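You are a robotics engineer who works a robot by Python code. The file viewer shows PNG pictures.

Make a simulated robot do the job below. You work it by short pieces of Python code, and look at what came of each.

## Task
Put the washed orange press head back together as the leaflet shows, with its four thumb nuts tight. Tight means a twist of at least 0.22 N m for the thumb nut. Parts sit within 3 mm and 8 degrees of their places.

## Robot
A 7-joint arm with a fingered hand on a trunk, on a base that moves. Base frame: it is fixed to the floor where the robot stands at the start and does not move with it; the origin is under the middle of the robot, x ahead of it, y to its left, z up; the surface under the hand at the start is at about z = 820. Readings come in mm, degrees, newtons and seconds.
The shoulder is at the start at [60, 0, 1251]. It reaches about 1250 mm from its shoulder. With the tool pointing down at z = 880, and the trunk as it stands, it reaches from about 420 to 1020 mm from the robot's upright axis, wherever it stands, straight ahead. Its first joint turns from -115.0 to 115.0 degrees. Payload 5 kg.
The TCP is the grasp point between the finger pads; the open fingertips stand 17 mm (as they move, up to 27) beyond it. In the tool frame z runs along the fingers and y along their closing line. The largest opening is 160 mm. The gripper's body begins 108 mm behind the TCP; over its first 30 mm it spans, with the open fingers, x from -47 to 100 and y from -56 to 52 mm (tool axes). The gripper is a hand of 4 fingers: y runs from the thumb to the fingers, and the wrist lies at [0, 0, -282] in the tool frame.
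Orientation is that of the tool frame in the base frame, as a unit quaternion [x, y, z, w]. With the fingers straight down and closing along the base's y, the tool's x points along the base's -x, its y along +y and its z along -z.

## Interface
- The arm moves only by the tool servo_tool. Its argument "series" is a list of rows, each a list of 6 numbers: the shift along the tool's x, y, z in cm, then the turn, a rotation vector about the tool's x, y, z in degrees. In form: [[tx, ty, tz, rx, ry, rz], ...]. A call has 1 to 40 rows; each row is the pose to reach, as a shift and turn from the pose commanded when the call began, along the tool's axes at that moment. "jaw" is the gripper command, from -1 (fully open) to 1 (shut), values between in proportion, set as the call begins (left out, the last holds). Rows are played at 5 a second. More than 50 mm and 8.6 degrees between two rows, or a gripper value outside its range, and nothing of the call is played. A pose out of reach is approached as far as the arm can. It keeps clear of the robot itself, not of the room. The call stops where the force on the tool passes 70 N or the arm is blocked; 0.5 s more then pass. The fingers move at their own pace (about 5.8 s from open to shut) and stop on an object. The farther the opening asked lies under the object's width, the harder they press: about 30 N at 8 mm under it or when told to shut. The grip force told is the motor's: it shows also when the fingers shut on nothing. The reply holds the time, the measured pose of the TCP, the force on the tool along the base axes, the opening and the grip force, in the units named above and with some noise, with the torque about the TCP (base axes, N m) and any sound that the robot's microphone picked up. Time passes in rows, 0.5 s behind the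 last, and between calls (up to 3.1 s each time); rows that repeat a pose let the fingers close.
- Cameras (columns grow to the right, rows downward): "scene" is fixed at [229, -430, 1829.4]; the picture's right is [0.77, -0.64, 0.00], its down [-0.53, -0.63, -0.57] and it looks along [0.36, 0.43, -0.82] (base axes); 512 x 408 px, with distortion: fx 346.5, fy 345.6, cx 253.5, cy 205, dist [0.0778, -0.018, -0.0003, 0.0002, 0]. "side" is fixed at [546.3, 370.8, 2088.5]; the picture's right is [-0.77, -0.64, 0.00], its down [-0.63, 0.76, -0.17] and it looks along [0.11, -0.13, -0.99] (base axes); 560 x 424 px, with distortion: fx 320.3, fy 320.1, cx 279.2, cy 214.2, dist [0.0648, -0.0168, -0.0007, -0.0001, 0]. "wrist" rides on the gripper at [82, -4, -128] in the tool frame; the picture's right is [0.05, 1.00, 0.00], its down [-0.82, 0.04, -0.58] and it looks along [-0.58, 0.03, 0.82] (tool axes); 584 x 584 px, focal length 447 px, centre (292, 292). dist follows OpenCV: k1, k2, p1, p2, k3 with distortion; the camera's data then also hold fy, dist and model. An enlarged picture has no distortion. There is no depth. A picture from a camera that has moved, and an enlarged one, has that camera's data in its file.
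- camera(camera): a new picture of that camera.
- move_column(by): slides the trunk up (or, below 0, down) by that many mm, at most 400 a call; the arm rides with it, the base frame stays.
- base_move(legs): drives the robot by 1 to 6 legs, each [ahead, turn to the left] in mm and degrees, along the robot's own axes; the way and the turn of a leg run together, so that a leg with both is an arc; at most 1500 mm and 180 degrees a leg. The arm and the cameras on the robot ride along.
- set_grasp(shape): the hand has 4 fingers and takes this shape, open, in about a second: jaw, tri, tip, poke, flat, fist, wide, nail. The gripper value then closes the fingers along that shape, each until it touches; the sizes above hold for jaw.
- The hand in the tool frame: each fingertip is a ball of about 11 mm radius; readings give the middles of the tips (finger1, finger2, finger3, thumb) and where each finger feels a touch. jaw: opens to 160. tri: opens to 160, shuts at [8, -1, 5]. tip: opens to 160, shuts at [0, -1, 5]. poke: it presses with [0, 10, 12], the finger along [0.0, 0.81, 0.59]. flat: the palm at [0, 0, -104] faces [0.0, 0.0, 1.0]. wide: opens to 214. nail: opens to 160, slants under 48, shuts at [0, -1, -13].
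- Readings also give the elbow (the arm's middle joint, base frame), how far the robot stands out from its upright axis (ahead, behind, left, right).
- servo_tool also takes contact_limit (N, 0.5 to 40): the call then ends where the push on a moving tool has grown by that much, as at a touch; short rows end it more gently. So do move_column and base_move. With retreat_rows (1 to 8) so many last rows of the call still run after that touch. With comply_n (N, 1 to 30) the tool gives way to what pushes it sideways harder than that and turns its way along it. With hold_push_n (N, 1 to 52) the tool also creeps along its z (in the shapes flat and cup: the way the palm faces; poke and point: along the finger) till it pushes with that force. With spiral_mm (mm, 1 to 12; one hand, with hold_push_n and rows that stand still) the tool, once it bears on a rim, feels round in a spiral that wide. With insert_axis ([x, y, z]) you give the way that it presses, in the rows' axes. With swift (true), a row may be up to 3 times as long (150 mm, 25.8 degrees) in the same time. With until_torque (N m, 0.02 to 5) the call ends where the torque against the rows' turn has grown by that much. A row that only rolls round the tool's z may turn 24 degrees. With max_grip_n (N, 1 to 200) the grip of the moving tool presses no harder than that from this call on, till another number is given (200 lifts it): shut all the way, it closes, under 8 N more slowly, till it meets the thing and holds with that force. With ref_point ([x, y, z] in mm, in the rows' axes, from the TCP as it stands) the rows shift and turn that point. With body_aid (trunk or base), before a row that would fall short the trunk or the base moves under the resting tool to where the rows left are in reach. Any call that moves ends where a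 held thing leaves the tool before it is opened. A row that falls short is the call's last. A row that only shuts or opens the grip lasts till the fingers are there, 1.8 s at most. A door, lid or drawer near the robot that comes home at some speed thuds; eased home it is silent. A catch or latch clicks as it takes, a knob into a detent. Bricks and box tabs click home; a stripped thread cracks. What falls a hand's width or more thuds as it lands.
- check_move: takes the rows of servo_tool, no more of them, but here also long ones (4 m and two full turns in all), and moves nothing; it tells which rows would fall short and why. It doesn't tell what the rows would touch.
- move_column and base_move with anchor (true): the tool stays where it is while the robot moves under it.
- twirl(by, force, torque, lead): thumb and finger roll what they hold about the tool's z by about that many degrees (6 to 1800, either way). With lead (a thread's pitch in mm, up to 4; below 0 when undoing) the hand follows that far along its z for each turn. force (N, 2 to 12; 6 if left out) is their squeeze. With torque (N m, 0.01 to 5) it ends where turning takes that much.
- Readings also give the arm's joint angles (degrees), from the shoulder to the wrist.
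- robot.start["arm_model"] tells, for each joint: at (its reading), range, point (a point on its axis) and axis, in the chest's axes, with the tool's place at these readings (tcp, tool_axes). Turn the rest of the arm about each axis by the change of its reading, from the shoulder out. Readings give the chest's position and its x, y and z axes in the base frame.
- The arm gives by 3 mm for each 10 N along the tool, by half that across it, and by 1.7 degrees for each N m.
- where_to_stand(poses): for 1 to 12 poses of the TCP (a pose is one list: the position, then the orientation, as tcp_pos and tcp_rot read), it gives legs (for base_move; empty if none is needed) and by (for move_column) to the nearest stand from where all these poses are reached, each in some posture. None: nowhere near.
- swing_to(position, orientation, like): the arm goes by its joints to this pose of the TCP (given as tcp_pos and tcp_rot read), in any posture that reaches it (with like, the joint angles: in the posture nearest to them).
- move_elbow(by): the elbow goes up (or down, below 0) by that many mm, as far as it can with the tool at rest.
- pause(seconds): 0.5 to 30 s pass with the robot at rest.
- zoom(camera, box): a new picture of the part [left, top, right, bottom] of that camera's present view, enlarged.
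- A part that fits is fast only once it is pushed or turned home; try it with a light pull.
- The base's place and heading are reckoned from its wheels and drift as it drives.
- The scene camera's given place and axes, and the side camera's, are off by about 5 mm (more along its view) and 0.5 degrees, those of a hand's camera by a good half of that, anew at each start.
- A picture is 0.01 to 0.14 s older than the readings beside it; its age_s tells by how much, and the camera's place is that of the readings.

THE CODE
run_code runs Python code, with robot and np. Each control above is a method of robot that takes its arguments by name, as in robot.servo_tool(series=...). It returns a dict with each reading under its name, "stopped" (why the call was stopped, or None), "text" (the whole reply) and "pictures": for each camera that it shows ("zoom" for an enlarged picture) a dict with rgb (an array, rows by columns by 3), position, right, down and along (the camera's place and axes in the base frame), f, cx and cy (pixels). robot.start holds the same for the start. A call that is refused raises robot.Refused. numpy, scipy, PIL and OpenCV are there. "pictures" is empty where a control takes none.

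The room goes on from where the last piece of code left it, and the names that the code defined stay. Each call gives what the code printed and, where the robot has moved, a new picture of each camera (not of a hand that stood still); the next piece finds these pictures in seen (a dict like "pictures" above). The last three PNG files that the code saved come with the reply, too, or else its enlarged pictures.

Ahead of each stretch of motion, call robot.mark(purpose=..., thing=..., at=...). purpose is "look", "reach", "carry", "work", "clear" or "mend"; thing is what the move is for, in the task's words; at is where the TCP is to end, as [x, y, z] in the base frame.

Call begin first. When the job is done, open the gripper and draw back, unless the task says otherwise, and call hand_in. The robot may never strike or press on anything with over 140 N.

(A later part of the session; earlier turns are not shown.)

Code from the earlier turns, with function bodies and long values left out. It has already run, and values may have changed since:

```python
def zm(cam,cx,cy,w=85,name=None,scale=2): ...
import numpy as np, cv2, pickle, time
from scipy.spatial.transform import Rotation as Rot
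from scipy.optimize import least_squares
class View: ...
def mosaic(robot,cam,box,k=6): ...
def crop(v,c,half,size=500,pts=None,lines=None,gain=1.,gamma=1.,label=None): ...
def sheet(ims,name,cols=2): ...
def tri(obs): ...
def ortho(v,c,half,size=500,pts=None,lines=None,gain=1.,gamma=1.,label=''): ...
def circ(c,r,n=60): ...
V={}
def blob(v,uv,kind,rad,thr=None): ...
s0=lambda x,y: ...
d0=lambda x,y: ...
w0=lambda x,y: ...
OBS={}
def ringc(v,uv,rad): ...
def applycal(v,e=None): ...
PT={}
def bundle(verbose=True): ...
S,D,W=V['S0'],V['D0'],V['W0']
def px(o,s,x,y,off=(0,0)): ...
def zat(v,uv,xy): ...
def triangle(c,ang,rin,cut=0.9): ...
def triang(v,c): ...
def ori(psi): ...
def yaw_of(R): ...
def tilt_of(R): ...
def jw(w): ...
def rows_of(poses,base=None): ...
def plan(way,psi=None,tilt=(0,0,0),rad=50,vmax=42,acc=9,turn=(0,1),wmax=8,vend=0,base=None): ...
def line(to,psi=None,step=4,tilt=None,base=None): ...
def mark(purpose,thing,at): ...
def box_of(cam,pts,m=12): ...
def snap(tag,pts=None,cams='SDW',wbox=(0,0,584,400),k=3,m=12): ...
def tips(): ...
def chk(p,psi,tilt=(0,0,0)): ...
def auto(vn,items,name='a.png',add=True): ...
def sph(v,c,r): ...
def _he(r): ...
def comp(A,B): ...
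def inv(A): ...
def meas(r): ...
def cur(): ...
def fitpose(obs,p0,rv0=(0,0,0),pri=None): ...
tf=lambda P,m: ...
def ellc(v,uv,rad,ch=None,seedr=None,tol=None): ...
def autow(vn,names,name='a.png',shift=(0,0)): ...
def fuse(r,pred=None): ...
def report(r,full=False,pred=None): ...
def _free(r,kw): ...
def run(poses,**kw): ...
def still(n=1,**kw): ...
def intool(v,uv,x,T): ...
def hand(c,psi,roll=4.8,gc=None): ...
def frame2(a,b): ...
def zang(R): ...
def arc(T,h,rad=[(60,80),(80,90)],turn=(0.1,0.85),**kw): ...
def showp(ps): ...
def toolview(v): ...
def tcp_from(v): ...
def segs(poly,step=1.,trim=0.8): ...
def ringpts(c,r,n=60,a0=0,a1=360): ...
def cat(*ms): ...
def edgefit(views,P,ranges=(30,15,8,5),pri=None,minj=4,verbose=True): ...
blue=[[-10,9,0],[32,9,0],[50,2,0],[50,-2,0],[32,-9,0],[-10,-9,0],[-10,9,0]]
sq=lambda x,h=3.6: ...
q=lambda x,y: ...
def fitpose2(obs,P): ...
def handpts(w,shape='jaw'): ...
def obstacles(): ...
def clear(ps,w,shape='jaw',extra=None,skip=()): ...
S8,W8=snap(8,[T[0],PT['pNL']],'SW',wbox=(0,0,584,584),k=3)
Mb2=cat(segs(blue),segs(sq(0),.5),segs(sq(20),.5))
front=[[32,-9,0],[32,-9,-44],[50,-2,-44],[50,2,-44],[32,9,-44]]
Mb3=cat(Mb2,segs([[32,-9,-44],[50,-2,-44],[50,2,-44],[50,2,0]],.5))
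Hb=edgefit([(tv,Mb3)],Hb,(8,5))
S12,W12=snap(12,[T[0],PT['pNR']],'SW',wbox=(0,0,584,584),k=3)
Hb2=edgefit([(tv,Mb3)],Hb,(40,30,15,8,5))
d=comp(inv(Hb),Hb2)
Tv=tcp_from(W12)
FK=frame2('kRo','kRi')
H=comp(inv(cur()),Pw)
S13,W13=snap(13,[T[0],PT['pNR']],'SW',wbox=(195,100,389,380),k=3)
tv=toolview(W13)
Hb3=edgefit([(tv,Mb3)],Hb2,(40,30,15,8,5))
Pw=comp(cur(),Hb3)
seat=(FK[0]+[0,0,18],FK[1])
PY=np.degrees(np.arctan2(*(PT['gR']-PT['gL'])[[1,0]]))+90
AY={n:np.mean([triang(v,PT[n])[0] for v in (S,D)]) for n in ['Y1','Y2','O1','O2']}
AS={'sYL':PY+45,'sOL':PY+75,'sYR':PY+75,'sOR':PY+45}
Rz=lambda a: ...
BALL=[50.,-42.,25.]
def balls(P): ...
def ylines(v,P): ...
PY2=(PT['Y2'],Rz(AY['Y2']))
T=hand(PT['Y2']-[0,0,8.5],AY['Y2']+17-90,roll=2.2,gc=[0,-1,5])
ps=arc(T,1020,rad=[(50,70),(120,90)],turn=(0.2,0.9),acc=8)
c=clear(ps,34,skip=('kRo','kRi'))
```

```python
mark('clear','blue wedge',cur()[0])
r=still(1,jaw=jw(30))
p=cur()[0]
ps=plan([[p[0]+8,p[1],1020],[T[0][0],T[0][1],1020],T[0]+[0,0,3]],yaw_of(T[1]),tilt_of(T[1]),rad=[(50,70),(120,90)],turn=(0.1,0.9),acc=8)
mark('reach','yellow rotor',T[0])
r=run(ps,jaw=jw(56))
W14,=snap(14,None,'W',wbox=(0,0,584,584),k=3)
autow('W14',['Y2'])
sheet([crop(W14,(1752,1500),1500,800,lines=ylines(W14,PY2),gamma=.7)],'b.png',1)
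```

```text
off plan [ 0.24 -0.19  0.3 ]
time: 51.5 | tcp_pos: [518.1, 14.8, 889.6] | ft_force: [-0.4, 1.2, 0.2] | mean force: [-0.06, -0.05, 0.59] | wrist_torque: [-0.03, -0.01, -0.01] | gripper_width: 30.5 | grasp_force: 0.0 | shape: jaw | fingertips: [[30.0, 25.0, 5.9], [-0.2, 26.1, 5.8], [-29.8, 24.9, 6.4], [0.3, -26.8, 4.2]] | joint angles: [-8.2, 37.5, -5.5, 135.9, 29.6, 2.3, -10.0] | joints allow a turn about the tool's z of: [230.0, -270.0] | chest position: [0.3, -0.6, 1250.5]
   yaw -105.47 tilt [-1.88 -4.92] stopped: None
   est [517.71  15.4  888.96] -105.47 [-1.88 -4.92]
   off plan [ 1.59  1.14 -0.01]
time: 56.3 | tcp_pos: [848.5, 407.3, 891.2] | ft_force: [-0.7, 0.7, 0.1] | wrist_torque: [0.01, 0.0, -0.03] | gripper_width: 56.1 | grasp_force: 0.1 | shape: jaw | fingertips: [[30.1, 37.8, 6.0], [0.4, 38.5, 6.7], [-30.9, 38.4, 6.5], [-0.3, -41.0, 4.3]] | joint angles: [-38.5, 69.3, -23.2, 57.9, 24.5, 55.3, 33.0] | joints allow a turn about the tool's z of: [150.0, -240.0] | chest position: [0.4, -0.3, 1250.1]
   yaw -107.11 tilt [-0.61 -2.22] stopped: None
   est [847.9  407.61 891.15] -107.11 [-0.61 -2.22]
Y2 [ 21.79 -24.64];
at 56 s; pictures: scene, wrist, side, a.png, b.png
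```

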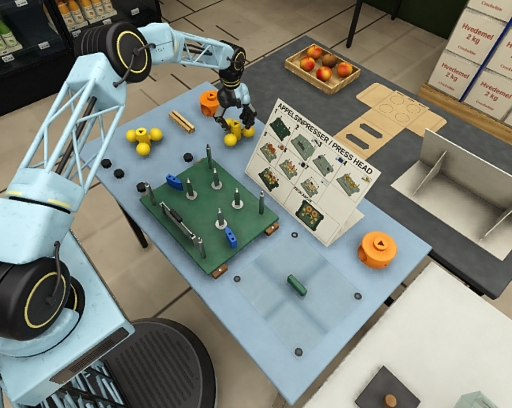

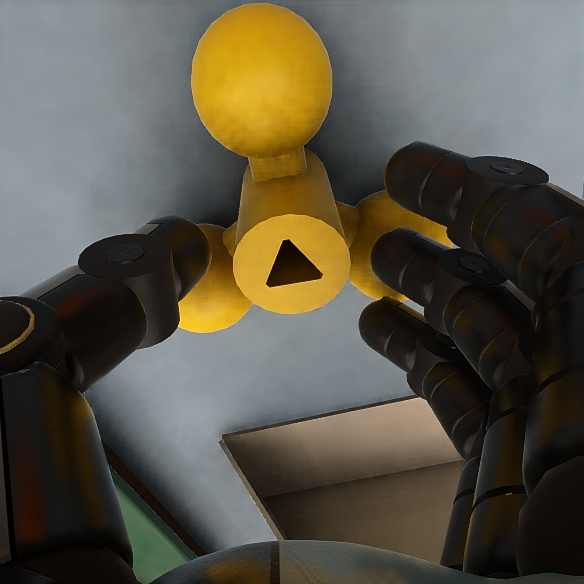

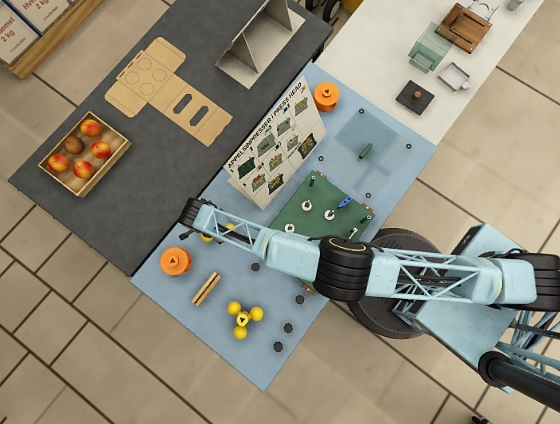

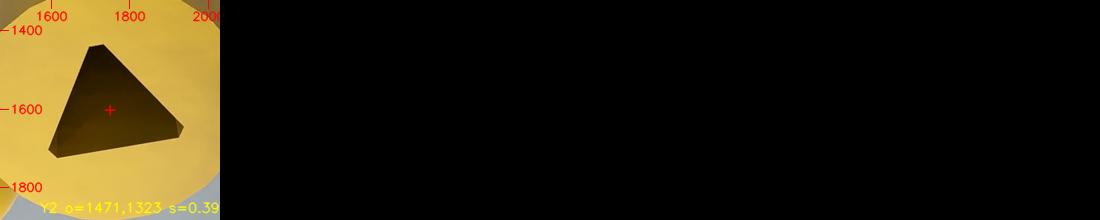

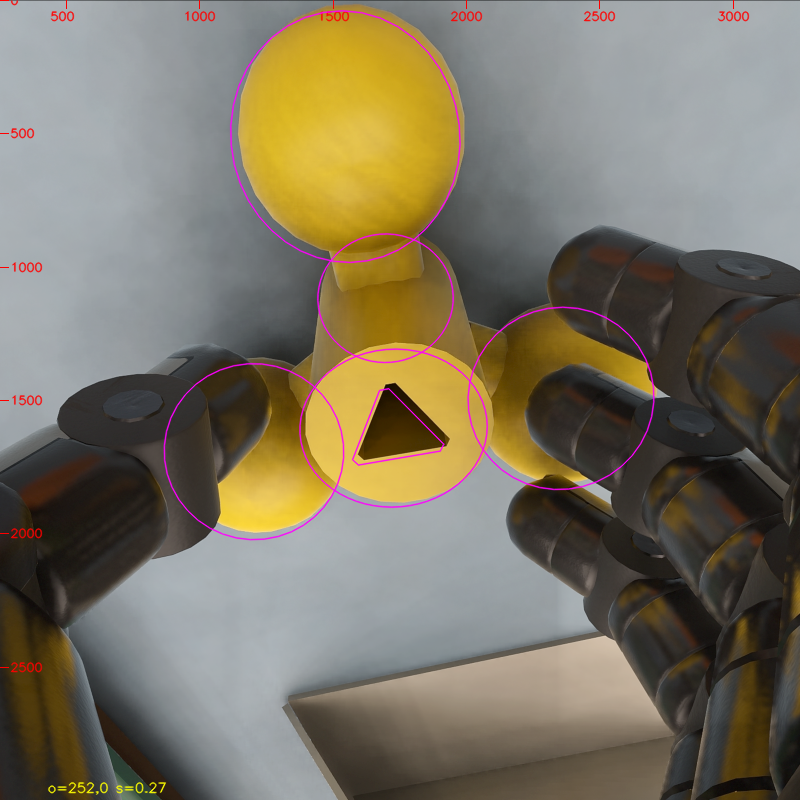

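```python
del OBS[('Y2','W14')]
def samp(v,uv):
    uv=(np.asarray(uv)-0.5).astype(np.float32)[None]; return cv2.remap(v.rgb,uv[...,0],uv[...,1],cv2.INTER_LINEAR)[0].astype(float)
def isyel(c): return (c[:,0]>100)&(c[:,0]>c[:,2]*1.7)&(c[:,1]>0.62*c[:,0])
TRI=triangle(np.zeros(3),0,6.35,0.87)
def ymodel(v,m=None):
    m=m or (35 if v.cam=='wrist' else 6)
    def fn(P):
        out=[segs(TRI,0.5,1.0),ringpts([0,0,0],20,80)]
        for b in balls(P):
            d=b-v.pos; L=np.linalg.norm(d); d/=L; a=np.cross(d,[0.3,0.2,1]); a/=np.linalg.norm(a); e=np.cross(d,a); t=np.linspace(0,2*np.pi,90,endpoint=False)[:,None]
            rr=24.85; u=np.cos(t)*a+np.sin(t)*e; X=b-d*rr*rr/L+rr*np.sqrt(1-rr*rr/L/L)*u; Tn=-np.sin(t)*a+np.cos(t)*e
            uv=v.proj(X); n=uv-v.proj(b); n/=np.linalg.norm(n,axis=1)[:,None]
            ok=isyel(samp(v,uv-m*n))&~isyel(samp(v,uv+m*n))&(samp(v,uv+m*n).max(1)>50)
            if ok.any(): out.append((tf(inv(P),X[ok]),P[1].inv().apply(Tn[ok])))
        return cat(*out)
    return fn
def yfit(v,H):
    c=blob(v,v.proj(H[0]),'d',290,0.6); L=np.linalg.norm(H[0]-v.pos); H=(v.pos+L*v.ray(*c),H[1])
    H=edgefit([(v,ymodel(v,70))],H,(60,40),verbose=False)
    return edgefit([(v,ymodel(v,30))],H,(25,15,8,6))
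tv=toolview(W14); Hy=yfit(tv,comp(inv(cur()),PY2)); Pw=comp(cur(),Hy); print(Pw[0],Pw[1].as_euler('xyz',degrees=True),PT['Y2'])
T=hand(Pw[0]-[0,0,9],AY['Y2']+17-90,roll=2.2,gc=[0,-1,5]); print(T[0]-cur()[0])
assert np.linalg.norm(T[0]-cur()[0])<6
r=run([T,T,T],jaw=1,max_grip_n=20)
W15,=snap(15,None,'W',wbox=(110,0,484,380),k=3); tv=toolview(W15)
Hy=yfit(tv,comp(inv(cur()),PY2)); Pw=comp(cur(),Hy); print(Hy[0],Pw[0],Pw[1].as_euler('xyz',degrees=True))
sheet([crop(tv,(1752,1140),1140,800,lines=ylines(tv,Hy),gamma=.7)],'b.png',1)
```

```text
edges [259] inl 138 sd [0.04 0.02 0.06 0.1  0.06 0.08]
[847.52 407.26 891.57] [  0.03  -0.36 -34.31] [845.69 406.82 891.62]
[ 0.39 -0.6  -3.54]
   off plan [-0.77 -0.65 -0.25]
time: 57.4 | tcp_pos: [847.5, 406.3, 887.7] | ft_force: [1.1, 0.1, 1.5] | mean force: [-0.02, 0.15, 0.01] | wrist_torque: [-0.02, 0.01, -0.02] | gripper_width: 37.2 | grasp_force: 0.0 | shape: jaw | fingertips: [[30.6, 27.0, 6.8], [0.1, 28.8, 7.1], [-30.1, 28.8, 5.9], [-0.2, -33.5, 4.9]] | touch: [-, [-0.5, 19.5, 7.1], -, [1.3, -21.7, 5.4]] | joint angles: [-38.4, 69.5, -23.2, 58.0, 24.6, 55.1, 33.4] | joints allow a turn about the tool's z of: [150.0, -240.0] | chest position: [0.3, -0.4, 1250.1]
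   yaw -107.39 tilt [-0.72 -2.15] stopped: None
   est [847.89 406.68 887.48] -107.39 [-0.72 -2.15]
edges [247] inl 129 sd [0.04 0.02 0.06 0.08 0.07 0.06]
[ 0.64 -0.6  -3.8 ] [847.36 407.51 891.25] [ -0.29   0.15 -34.67]
at 57 s; pictures: scene, wrist, side, b.png
```

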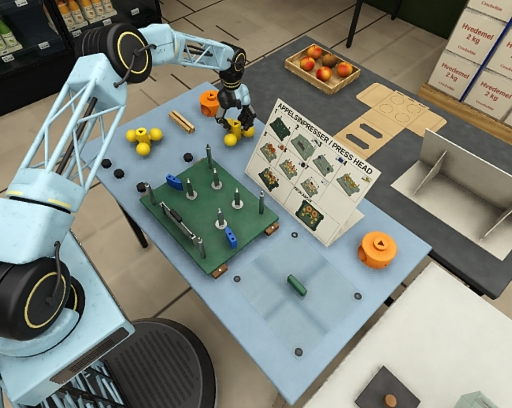

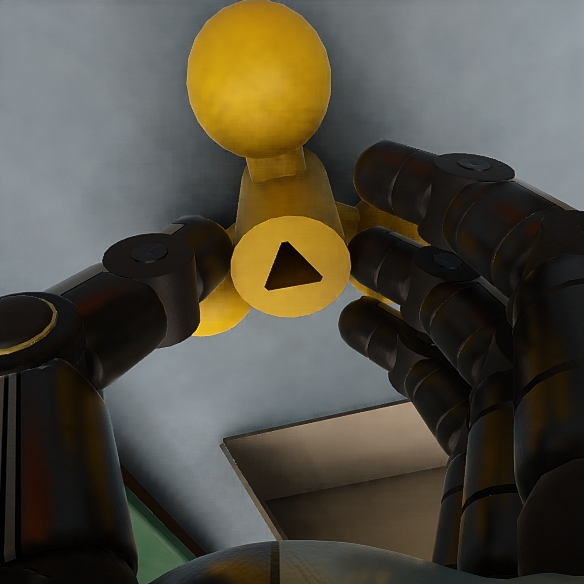

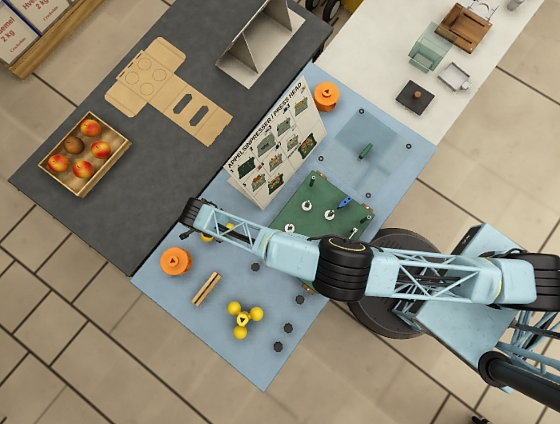

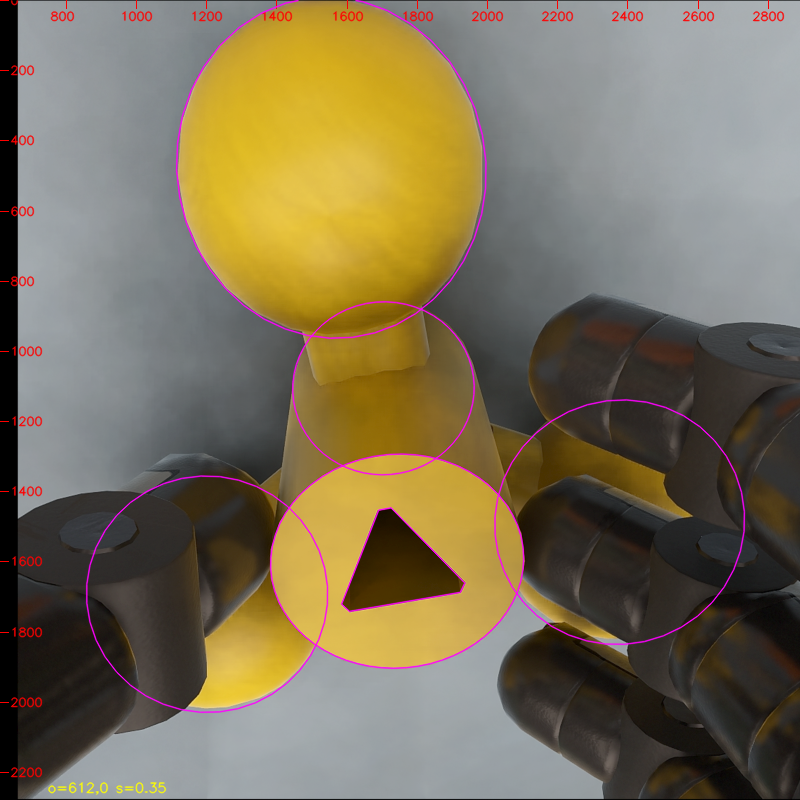

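```python
r=still(1)
W15,=snap(15,None,'W',wbox=(110,0,484,380),k=3); tv=toolview(W15)
Hy=yfit(tv,Hy); Pw=comp(cur(),Hy); print(Hy[0],Pw[0],Pw[1].as_euler('xyz',degrees=True))
sheet([crop(tv,(1752,1140),1140,800,lines=ylines(tv,Hy),gamma=.7)],'b.png',1)
```

```text
off plan [-0.29 -0.32 -0.37]
time: 58.1 | tcp_pos: [847.6, 406.3, 887.5] | ft_force: [-0.3, -0.5, 0.7] | mean force: [0.41, -0.35, 0.15] | wrist_torque: [-0.02, 0.0, 0.02] | gripper_width: 32.9 | grasp_force: 0.0 | shape: jaw | fingertips: [[29.3, 18.1, 6.6], [0.1, 28.8, 7.1], [-30.1, 20.0, 6.3], [0.1, -33.6, 3.7]] | touch: [-, [-1.0, 19.7, 5.8], -, -] | joint angles: [-38.4, 69.5, -23.2, 58.0, 24.6, 55.1, 33.4] | joints allow a turn about the tool's z of: [150.0, -240.0] | chest position: [0.4, -0.4, 1250.0]
   yaw -107.44 tilt [-0.74 -2.17] stopped: None
   est [847.78 406.55 887.33] -107.44 [-0.74 -2.17]
edges [251] inl 124 sd [0.04 0.02 0.06 0.1  0.06 0.08]
[ 0.72 -0.91 -3.82] [846.98 407.56 891.11] [ -0.09  -0.43 -34.16]
at 58 s; pictures: scene, wrist, side, b.png
```

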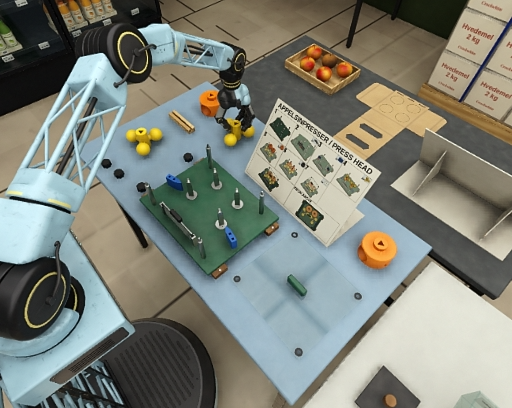

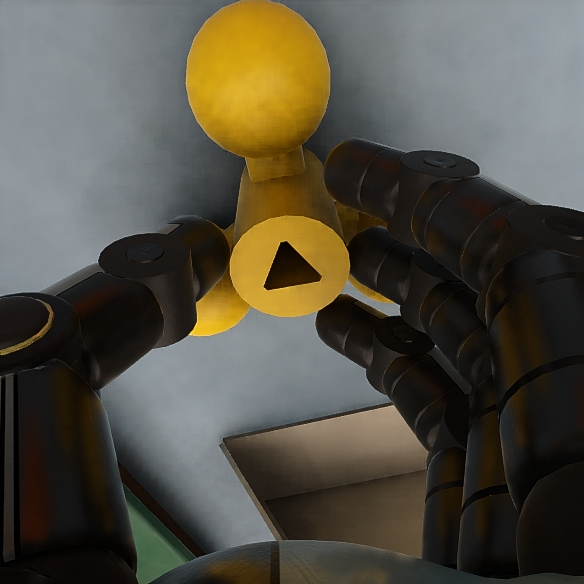

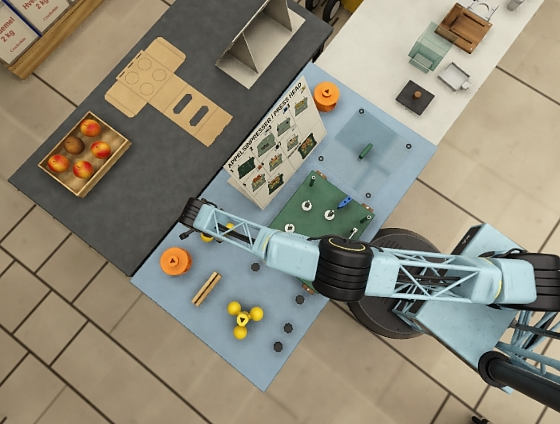

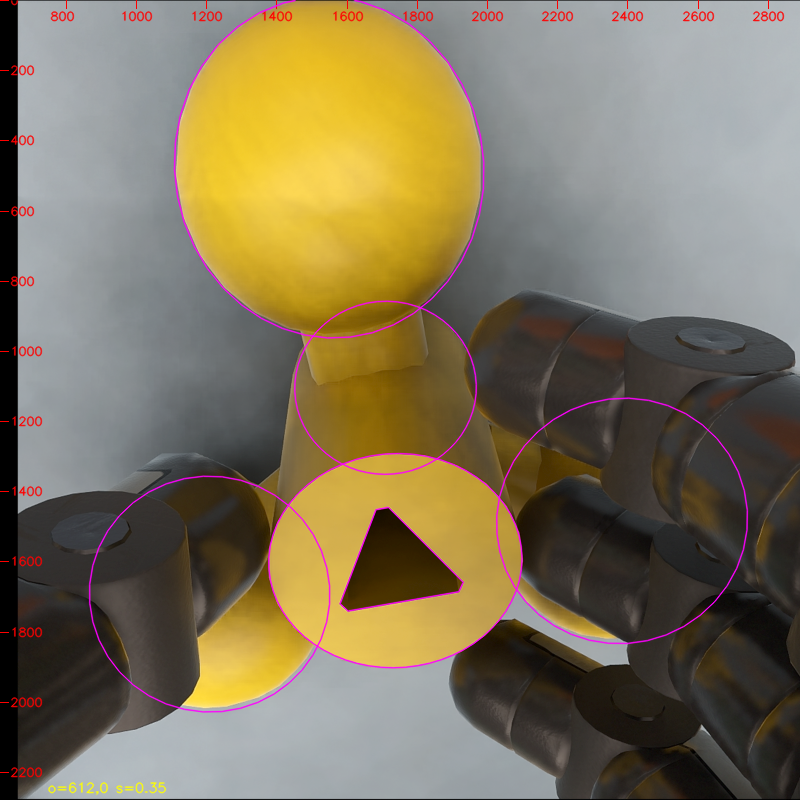

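```python
r=still(5)
W15,=snap(15,None,'W',wbox=(110,0,484,380),k=3); tv=toolview(W15)
Hy=yfit(tv,Hy); Pw=comp(cur(),Hy); print(Hy[0],Pw[0],Pw[1].as_euler('xyz',degrees=True))
sheet([crop(tv,(1752,1140),1140,800,lines=ylines(tv,Hy),gamma=.7)],'b.png',1)
```

```text
off plan [-0.29  0.24 -0.31]
time: 59.6 | tcp_pos: [847.5, 406.7, 887.4] | ft_force: [0.2, 0.1, 1.2] | mean force: [0.13, 0.18, 0.27] | wrist_torque: [0.02, -0.03, -0.02] | gripper_width: 21.6 | grasp_force: 20.0 | shape: jaw | fingertips: [[30.4, -3.1, 3.6], [0.0, 31.7, 7.1], [-29.7, 0.8, 2.3], [0.1, -26.4, 1.9]] | touch: [[21.4, 4.7, -2.1], [-0.6, 23.4, 5.8], [-21.3, 2.9, 2.0], [0.6, -16.0, 3.5]] | joint angles: [-38.5, 69.5, -23.3, 58.0, 24.6, 55.0, 33.4] | joints allow a turn about the tool's z of: [150.0, -240.0] | chest position: [0.3, -0.4, 1250.1]
   yaw -107.47 tilt [-0.75 -2.2 ] stopped: None
   est [847.67 406.64 887.22] -107.47 [-0.75 -2.2 ]
edges [240] inl 119 sd [0.04 0.02 0.06 0.08 0.07 0.06]
[ 0.69  4.3  -4.73] [851.8  406.06 892.12] [ -1.77   3.69 -35.57]
at 60 s; pictures: scene, wrist, side, b.png
```

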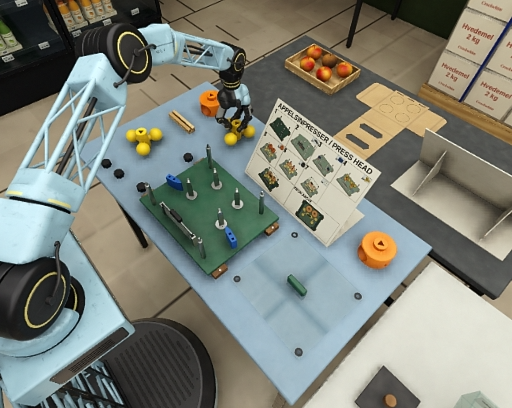

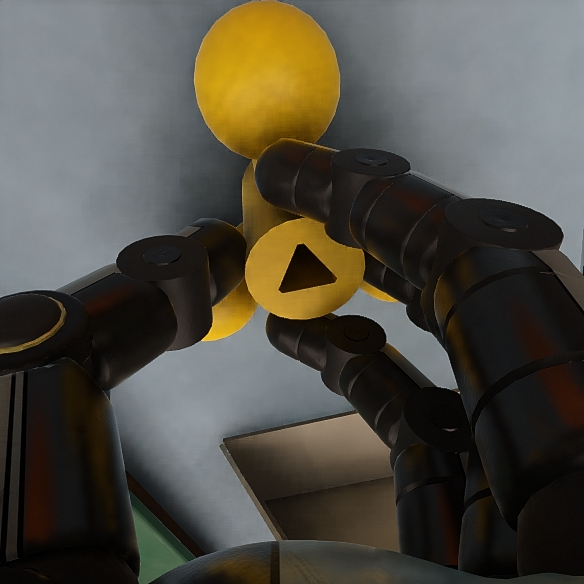

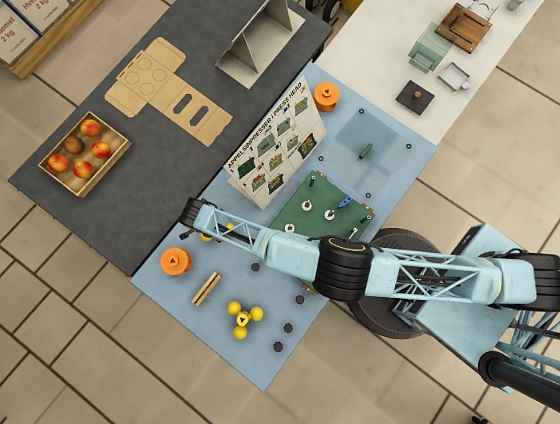

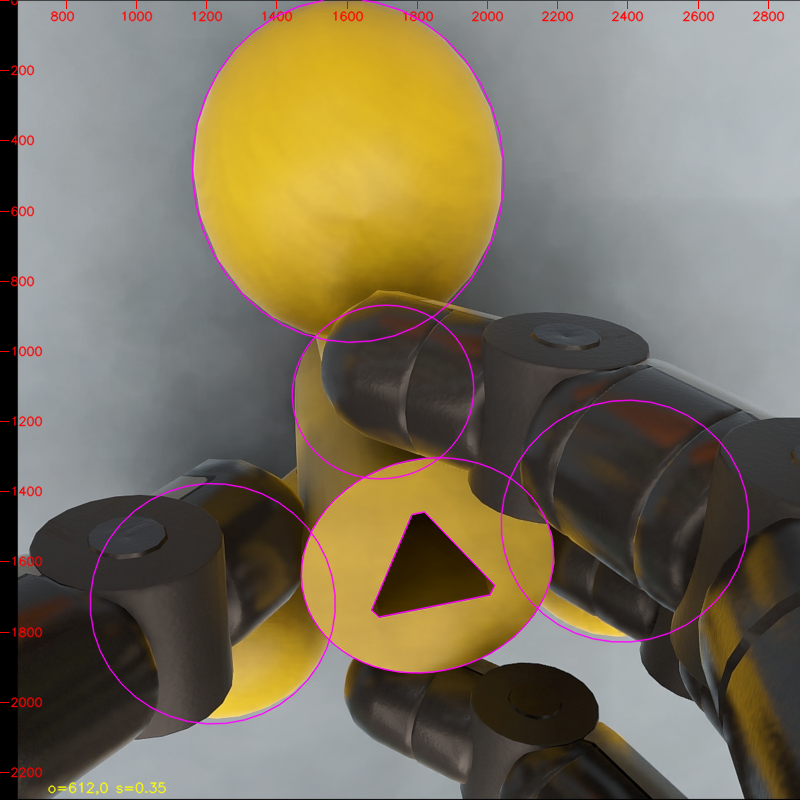

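```python
def yextra(H): return np.vstack([np.c_[balls(H),[25]*3],np.c_[tf(H,circ([0,0,-72],20,8)),np.zeros(9)],[list(tf(H,[0,0,-72]))+[0]]])
def near(a,b): return a+120*round((b-a)/120)
def seatpose(s,a0,dz): return (PT[s]+[0,0,72+dz],Rz(near(AS[s],a0)))
goal=seatpose('sYR',zang(Pw[1]),8)
T=comp(goal,inv(Hy)); print(T[0],yaw_of(T[1]),tilt_of(T[1]))
ps=arc(T,1075,rad=[(130,130),(80,45)],turn=(0.05,0.8),acc=6,vmax=38); showp(ps)
c=clear(ps,36,extra=yextra(Hy)); assert c>5
mark('carry','yellow rotor',T[0]-[0,0,96])
r=run(ps)
S16,D16,W16=snap(16,[T[0],PT['sYR']-[0,0,80]],'SDW',wbox=(0,0,584,584),k=3,m=28); tv=toolview(W16)
Hy2=yfit(tv,Hy); Pw=comp(cur(),Hy2); print(Hy2[0],Pw[0],Pw[1].as_euler('xyz',degrees=True),goal[0],zang(goal[1]))
sheet([crop(tv,(1752,1140),1140,500,lines=ylines(tv,Hy2),gamma=.7),crop(S16,Pw[0]-[0,0,40],170,500,lines=ylines(S16,Pw)),crop(D16,Pw[0]-[0,0,40],150,500,lines=ylines(D16,Pw))],'b.png',3)
```

```text
[ 531.6    92.   1021.31] -114.24607280732079 [-2.17 -6.02  0.  ]
[[848, 407, 891, -107], [848, 407, 901, -107], [848, 407, 916, -107], [848, 407, 937, -108], [847, 406, 963, -108], [844, 403, 994, -108], [833, 392, 1027, -109], [815, 375, 1053, -109], [792, 351, 1069, -110], [766, 326, 1074, -111], [741, 300, 1075, -111], [715, 274, 1075, -112], [689, 248, 1075, -113], [663, 223, 1075, -113], [637, 197, 1075, -114], [611, 171, 1075, -114], [585, 145, 1075, -114], [563, 123, 1072, -114], [545, 106, 1063, -114], [535, 95, 1049, -114], [532, 92, 1035, -114], [532, 92, 1025, -114], [532, 92, 1021, -114]]
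clearance [(8.0, 'sYR'), (46.4, 'pNR'), (48.4, 'pFL'), (52.9, 'leaflet')]
   off plan [ 0.29 -1.73  0.13]
time: 64.5 | tcp_pos: [532.6, 89.9, 1022.4] | ft_force: [-0.4, 0.2, -1.8] | wrist_torque: [0.03, 0.02, -0.03] | gripper_width: 20.0 | grasp_force: 20.0 | shape: jaw | fingertips: [[30.2, -1.9, 4.1], [0.1, 30.7, 6.3], [-29.7, 0.8, 2.3], [0.8, -27.7, 2.8]] | touch: [[21.4, 5.5, -2.6], [-1.5, 23.5, 6.1], [-21.0, 3.2, 2.4], [1.5, -16.6, 3.7]] | joint angles: [-39.2, 23.8, -29.8, 133.9, 23.0, 21.3, 15.0] | joints allow a turn about the tool's z of: [200.0, -270.0] | chest position: [1.0, -0.3, 1252.1]
   yaw -114.17 tilt [-2.21 -5.99] stopped: None
   est [ 531.85   90.46 1021.43] -114.17 [-2.21 -5.99]
edges [240] inl 132 sd [0.05 0.02 0.07 0.11 0.08 0.09]
[ 0.75  4.14 -4.32] [ 535.47   89.62 1026.18] [ -0.26  -0.59 -42.29] [ 535.28   91.05 1026.5 ] -42.272282690057665
at 65 s; pictures: scene, wrist, side, b.png
```

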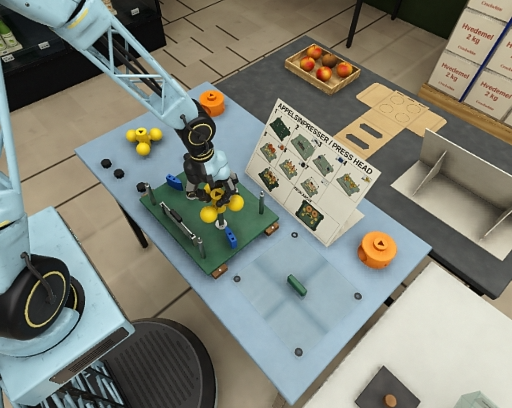

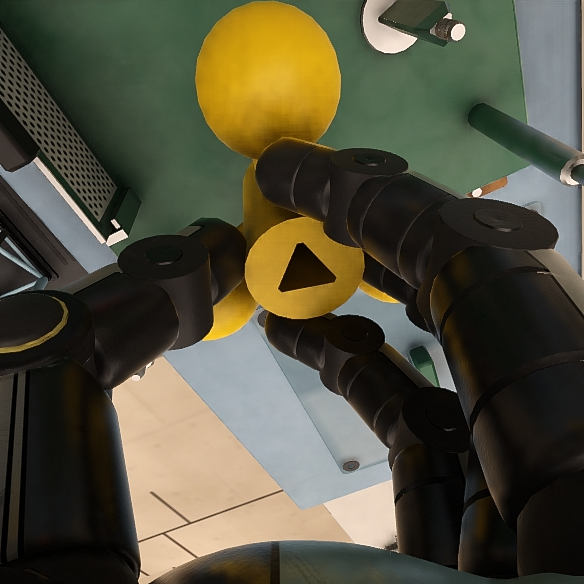

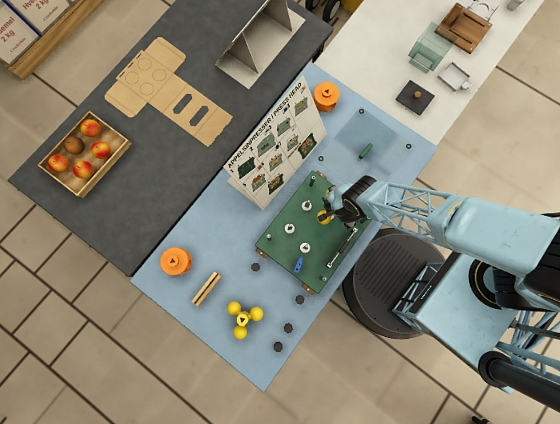

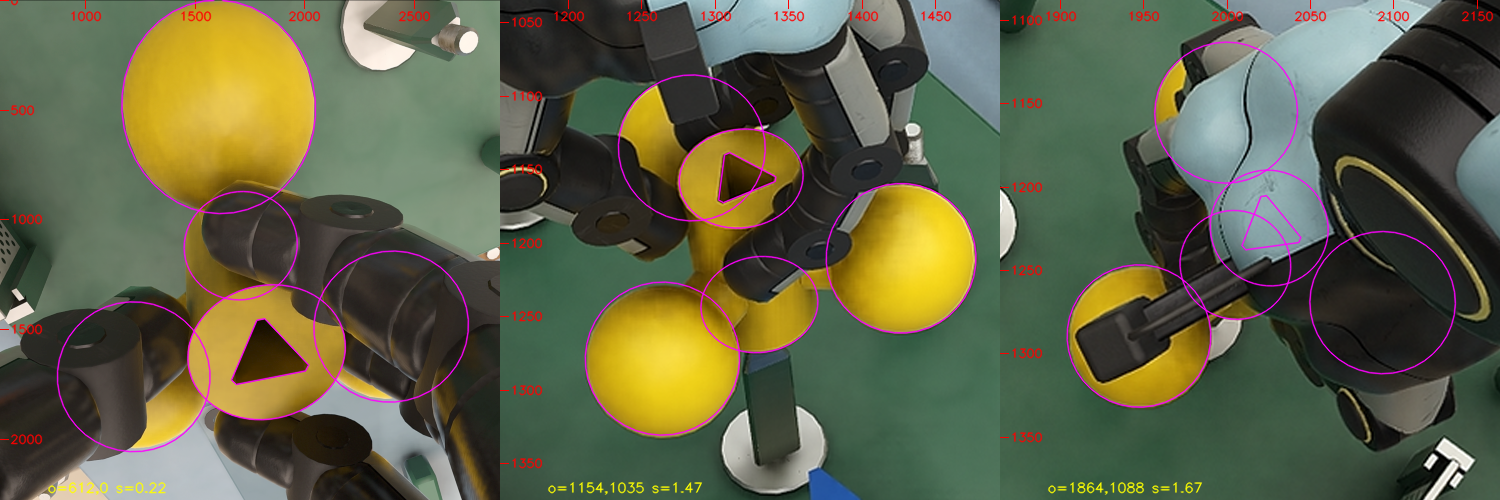

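```python
def register(vn,names):
    """place one hand camera picture against known points"""
    v=V[vn]
    def f(e):
        applycal(v,e); return np.concatenate([v.proj(PT[n])-OBS[(n,vn)] for n in names]+[e/[.6,.6,.6,.08,.08,.08]])
    s=least_squares(f,np.zeros(6),loss='soft_l1',f_scale=2.5); v.e=s.x; applycal(v); print('reg',s.x,'res',s.fun[:-6])
autow('W16',['sOR','rNR']); register('W16',['sOR','rNR'])
Pw=edgefit([(W16,ymodel(W16)),(S16,ymodel(S16))],comp(tcp_from(W16),Hy2),(12,8,6))
print(Pw[0],Pw[1].as_euler('xyz',degrees=True),'bore-stud',tf(Pw,[0,0,-72])-PT['sYR'])
def lower(s,Pw,thing,limit=5):
    H=comp(inv(cur()),Pw)
    T=comp(seatpose(s,zang(Pw[1]),3),inv(H)); print(T[0]-cur()[0],yaw_of(T[1]),tilt_of(T[1]))
    assert np.linalg.norm((T[0]-cur()[0])[:2])<4
    ds=[2,4.5,8,12,16,20,23.5,27,30.5,34.5]+list(np.arange(39,85,4.5))+[87,89,90.5,92,93.5]
    ps=line(T[0],yaw_of(T[1]),step=2.5,tilt=tilt_of(T[1]))+[(T[0]-[0,0,d],T[1]) for d in ds]
    mark('carry',thing,T[0]-[0,0,91.5])
    return run(ps,contact_limit=limit)
r=lower('sYR',Pw,'yellow rotor')
S17,W17=snap(17,[cur()[0],PT['sYR']-[0,0,80]],'SW',wbox=(110,0,484,380),k=3,m=28); tv=toolview(W17)
Hy3=yfit(tv,Hy2); Pw=comp(cur(),Hy3); print(Hy3[0],Pw[0],Pw[1].as_euler('xyz',degrees=True))
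seat=seatpose('sYR',zang(Pw[1]),-88.6)
sheet([crop(tv,(1752,1140),1140,600,lines=ylines(tv,Hy3),gamma=.7),crop(S17,Pw[0]-[0,0,40],170,600,lines=ylines(S17,seat))],'b.png',2)
```

```text
sOR [-9.43 -5.39]; rNR [-18.9 -44. ]; 
reg [-0.47 -0.61 -3.15 -0.76  0.26 -0.24] res [-0.33 -0.42  0.8   1.03]
edges [176, 318] inl 306 sd [0.01 0.02 0.03 0.04 0.03 0.03]
[ 534.7    89.45 1026.43] [ -0.29  -0.93 -41.77] bore-stud [ 0.04 -2.66  7.95]
[ 0.55  1.7  -4.9 ] -114.71105378390634 [-1.42 -5.48 -0.  ]
time: 71.0 | tcp_pos: [532.1, 93.5, 927.7] | ft_force: [-0.3, -1.2, -1.5] | wrist_torque: [-0.05, 0.02, 0.03] | gripper_width: 18.0 | grasp_force: 19.8 | shape: jaw | fingertips: [[29.2, -2.2, 5.8], [0.1, 30.7, 6.3], [-29.9, 0.6, 3.6], [0.8, -27.7, 2.8]] | touch: [[21.3, 5.2, -0.8], [-1.6, 23.9, 6.5], [-21.7, 2.3, 3.1], [1.0, -18.2, 4.3]] | joint angles: [-24.9, 33.8, -13.9, 133.6, 32.3, 9.8, 6.5] | joints allow a turn about the tool's z of: [200.0, -280.0] | chest position: [0.8, -0.4, 1252.1] | stopped in row 29: the force on the tool changed by as much as was asked; the commanded pose now lies on the row's line, as far along as the tool got
   yaw -114.65 tilt [-1.24 -5.5 ] stopped: stopped in row 29: the force on the tool changed by as much as was asked; the commanded pose now lies on the row's line, as far along as the tool got
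   est [532.5   92.69 927.66] -114.65 [-1.24 -5.5 ]
edges [214] inl 131 sd [0.04 0.01 0.06 0.05 0.04 0.03]
[ 0.29  3.71 -3.08] [535.68  91.47 931.09] [  0.63  -0.39 -42.59]
at 71 s; pictures: scene, wrist, side, a.png, b.png
```

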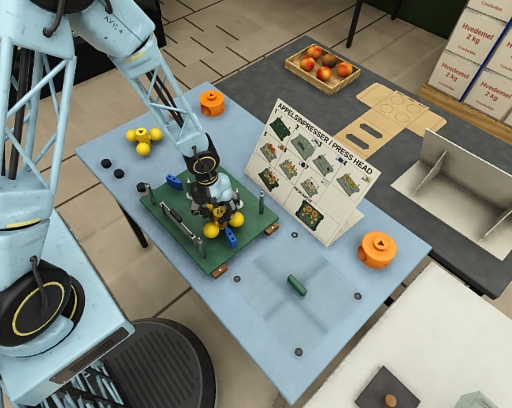

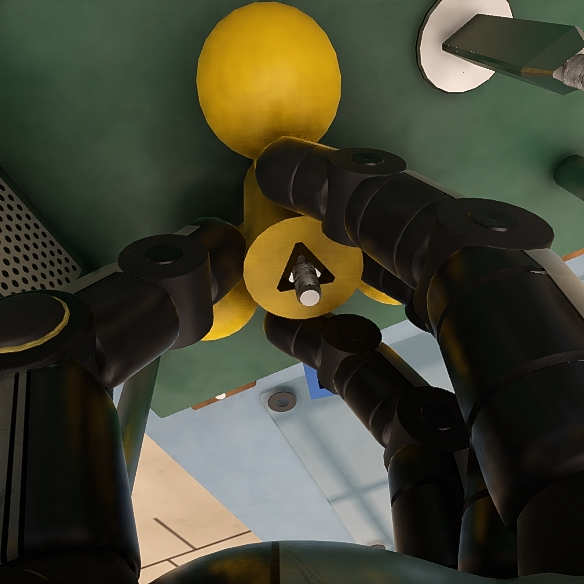

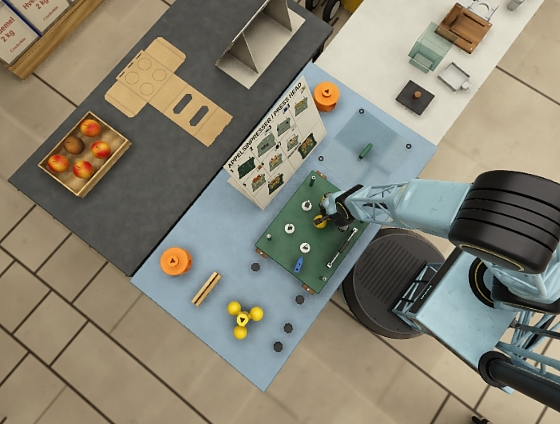

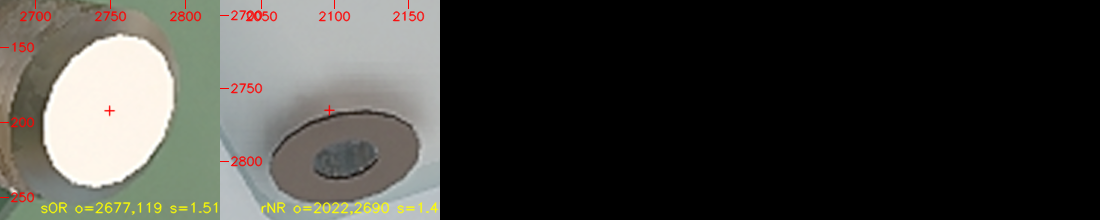

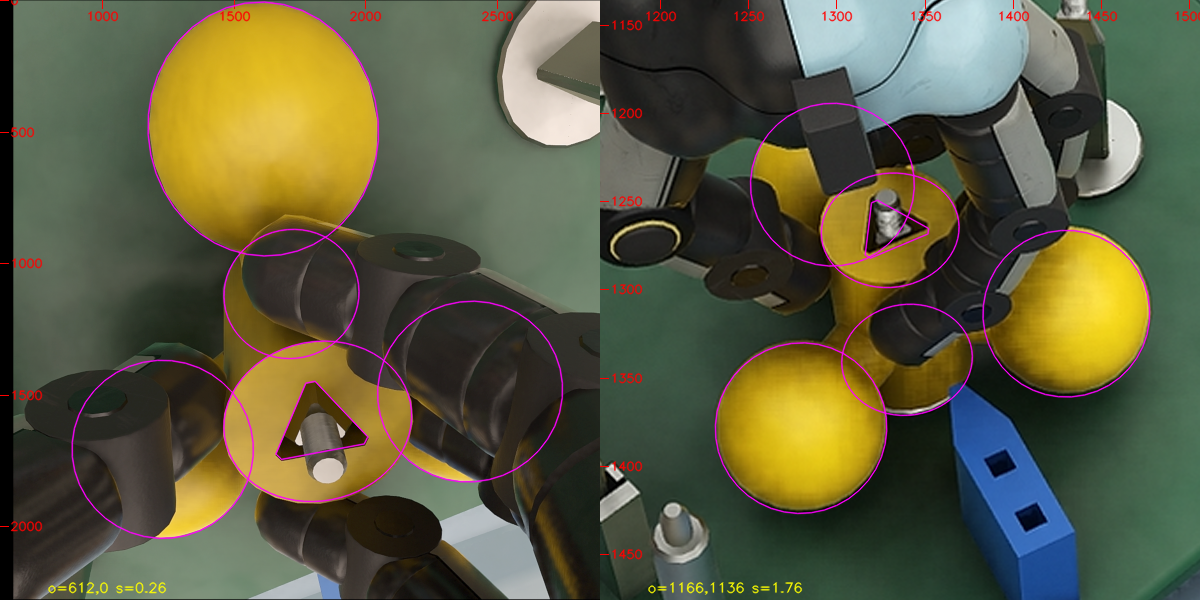

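```python
del OBS[('rNR','W16')]
mark('clear','yellow rotor',cur()[0])
r=still(2,jaw=jw(54))
W18,=snap(18,None,'W',wbox=(260,230,357,327),k=6)
sheet([crop(W18,PT['sYR']-[0,0,8],260,900,gamma=.7)],'a.png',1)
```

```text
off plan [-0.62  0.74 -0.09]
time: 72.8 | tcp_pos: [531.7, 93.7, 927.4] | ft_force: [0.6, -0.5, -0.3] | mean force: [0.14, -0.03, -0.09] | wrist_torque: [0.01, -0.01, 0.02] | gripper_width: 59.4 | grasp_force: 0.1 | shape: jaw | fingertips: [[29.8, 37.7, 6.5], [0.2, 42.7, 5.3], [-30.4, 38.3, 6.3], [-0.5, -43.2, 3.5]] | joint angles: [-24.8, 33.8, -13.8, 133.7, 32.3, 9.6, 6.5] | joints allow a turn about the tool's z of: [200.0, -280.0] | chest position: [0.7, -0.3, 1252.1]
   yaw -114.63 tilt [-1.19 -5.49] stopped: None
   est [532.16  93.09 927.61] -114.63 [-1.19 -5.49]
at 73 s; pictures: scene, wrist, side, a.png
```

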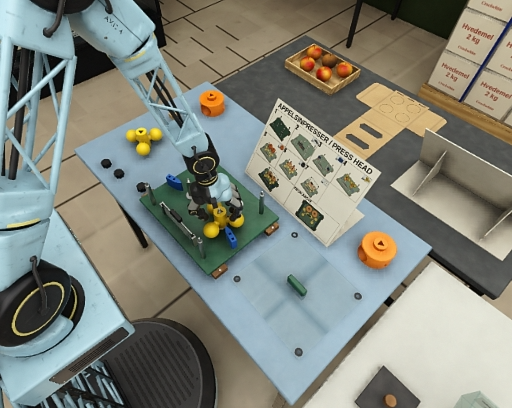

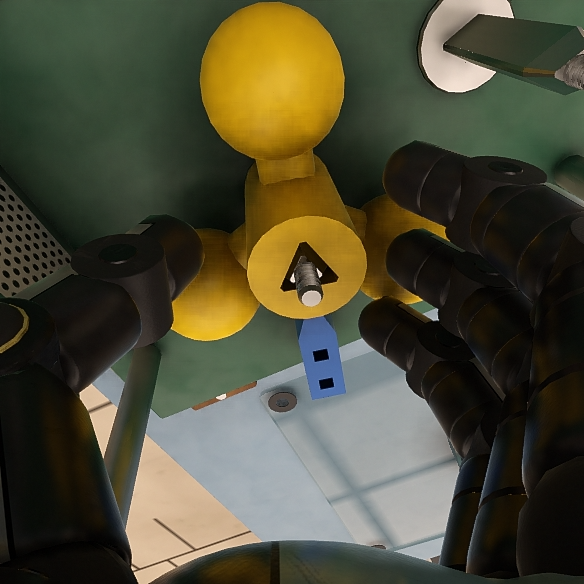

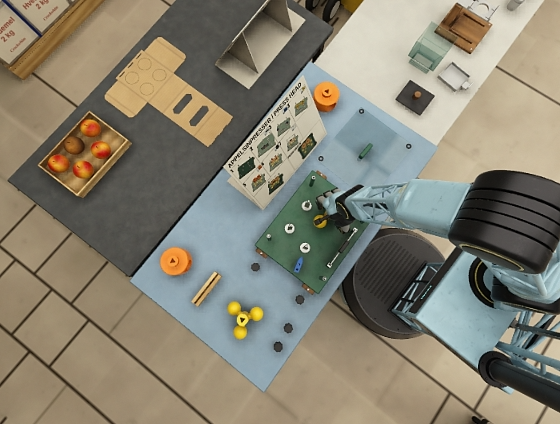

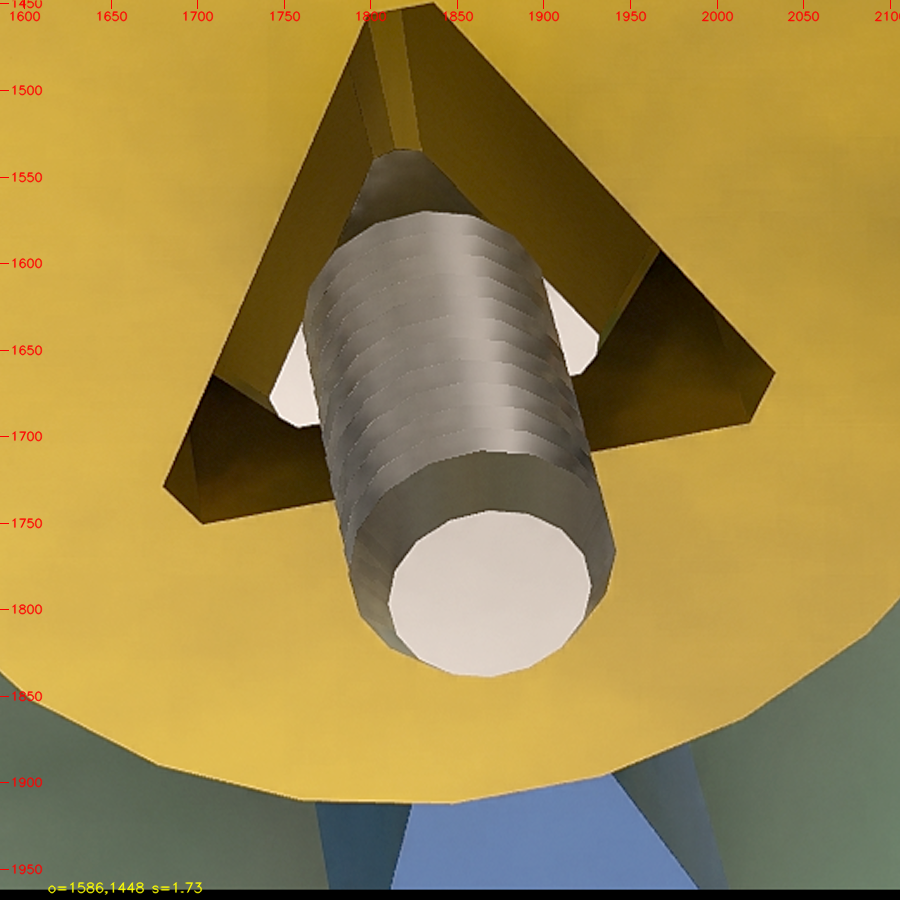

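```python
PY1=(PT['Y1'],Rz(AY['Y1']))
T=hand(PT['Y1']-[0,0,9],AY['Y1']-17-90,roll=3.5,gc=[0,0.5,5])
Hh=handpts(56); X=tf(T,Hh[:,:3]); print((np.linalg.norm(X[:,None]-balls(PY1)[None],axis=2)-BALL[2]-Hh[:,3:]).min())
ps=arc((T[0]+[0,0,3],T[1]),1005,rad=[(45,70),(100,70)],turn=(0.2,0.9),acc=8); showp(ps)
c=clear(ps,58,skip=('sYR',)); assert c>5
mark('reach','yellow rotor',T[0])
r=run(ps)
W19,=snap(19,None,'W',wbox=(110,0,484,380),k=3)
tv=toolview(W19); Hy=yfit(tv,comp(inv(cur()),PY1)); Pw=comp(cur(),Hy); print(Pw[0],Pw[1].as_euler('xyz',degrees=True),PT['Y1'])
S19,D19=snap(19,[PT['sYR'],PT['sYR']-[0,0,80],PT['kRo']],'SD',m=25)
Pr=edgefit([(S19,ymodel(S19)),(D19,ymodel(D19))],seat,(16,10,8)); print('rotor R',Pr[0]-PT['sYR'],Pr[1].as_euler('xyz',degrees=True))
FK=frame2('kRo','kRi');PL=edgefit([(S19,Mb2),(D19,Mb2)],(FK[0]+[0,0,18],FK[1]),(12,8)); print('right wedge',PL[0]-FK[0],PL[1].as_euler('xyz',degrees=True))
sheet([crop(tv,(1752,1140),1140,500,lines=ylines(tv,Hy),gamma=.7),crop(S19,Pr[0]-[0,0,40],150,500,lines=ylines(S19,Pr)),crop(W8,PT['sYL']-[0,0,8],160,500)],'b.png',3)
```

```text
1.6804366856989432
[[532, 93, 933, -115], [532, 93, 945, -115], [532, 93, 965, -115], [532, 105, 989, -115], [533, 136, 1003, -115], [533, 176, 1005, -115], [534, 217, 1005, -114], [534, 257, 1005, -114], [535, 298, 1005, -113], [535, 338, 1005, -113], [536, 379, 1005, -113], [536, 419, 1005, -112], [537, 460, 1005, -112], [537, 500, 1005, -111], [538, 541, 1001, -111], [538, 577, 984, -110], [538, 595, 955, -110], [539, 598, 928, -110], [539, 598, 908, -110], [539, 598, 896, -110], [539, 598, 891, -110]]
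clearance [(16.8, 'sOR'), (37.0, 'sieve'), (42.9, 'sYL'), (47.9, 'kRi')]
time: 77.5 | tcp_pos: [540.3, 597.7, 888.4] | ft_force: [-0.6, 0.2, -0.4] | wrist_torque: [-0.03, -0.03, 0.0] | gripper_width: 55.4 | grasp_force: 0.1 | shape: jaw | fingertips: [[29.8, 37.7, 6.5], [-0.3, 37.7, 7.0], [-30.0, 39.0, 6.0], [0.3, -40.3, 3.8]] | joint angles: [-68.6, 58.5, -25.2, 84.9, 27.5, 42.0, 54.5] | joints allow a turn about the tool's z of: [140.0, -280.0] | chest position: [0.0, 0.9, 1250.7]
   yaw -110.74 tilt [-1.46 -2.95] stopped: None
   est [540.08 597.92 888.77] -110.74 [-1.46 -2.95]
edges [311] inl 166 sd [0.03 0.03 0.06 0.04 0.03 0.03]
[540.35 597.59 890.8 ] [ 0.27 -0.35 -3.37] [539.28 597.3  891.63]
edges [328, 378] inl 567 sd [0.02 0.02 0.04 0.04 0.04 0.03]
rotor R [  0.9    0.31 -15.3 ] [ -0.24  -0.02 -42.99]
edges [234, 234] inl 465 sd [0.02 0.02 0.06 0.2  0.52 0.05]
right wedge [ 0.62 -0.5  17.85] [-0.13 -0.03 78.47]
at 78 s; pictures: scene, wrist, side, b.png
```

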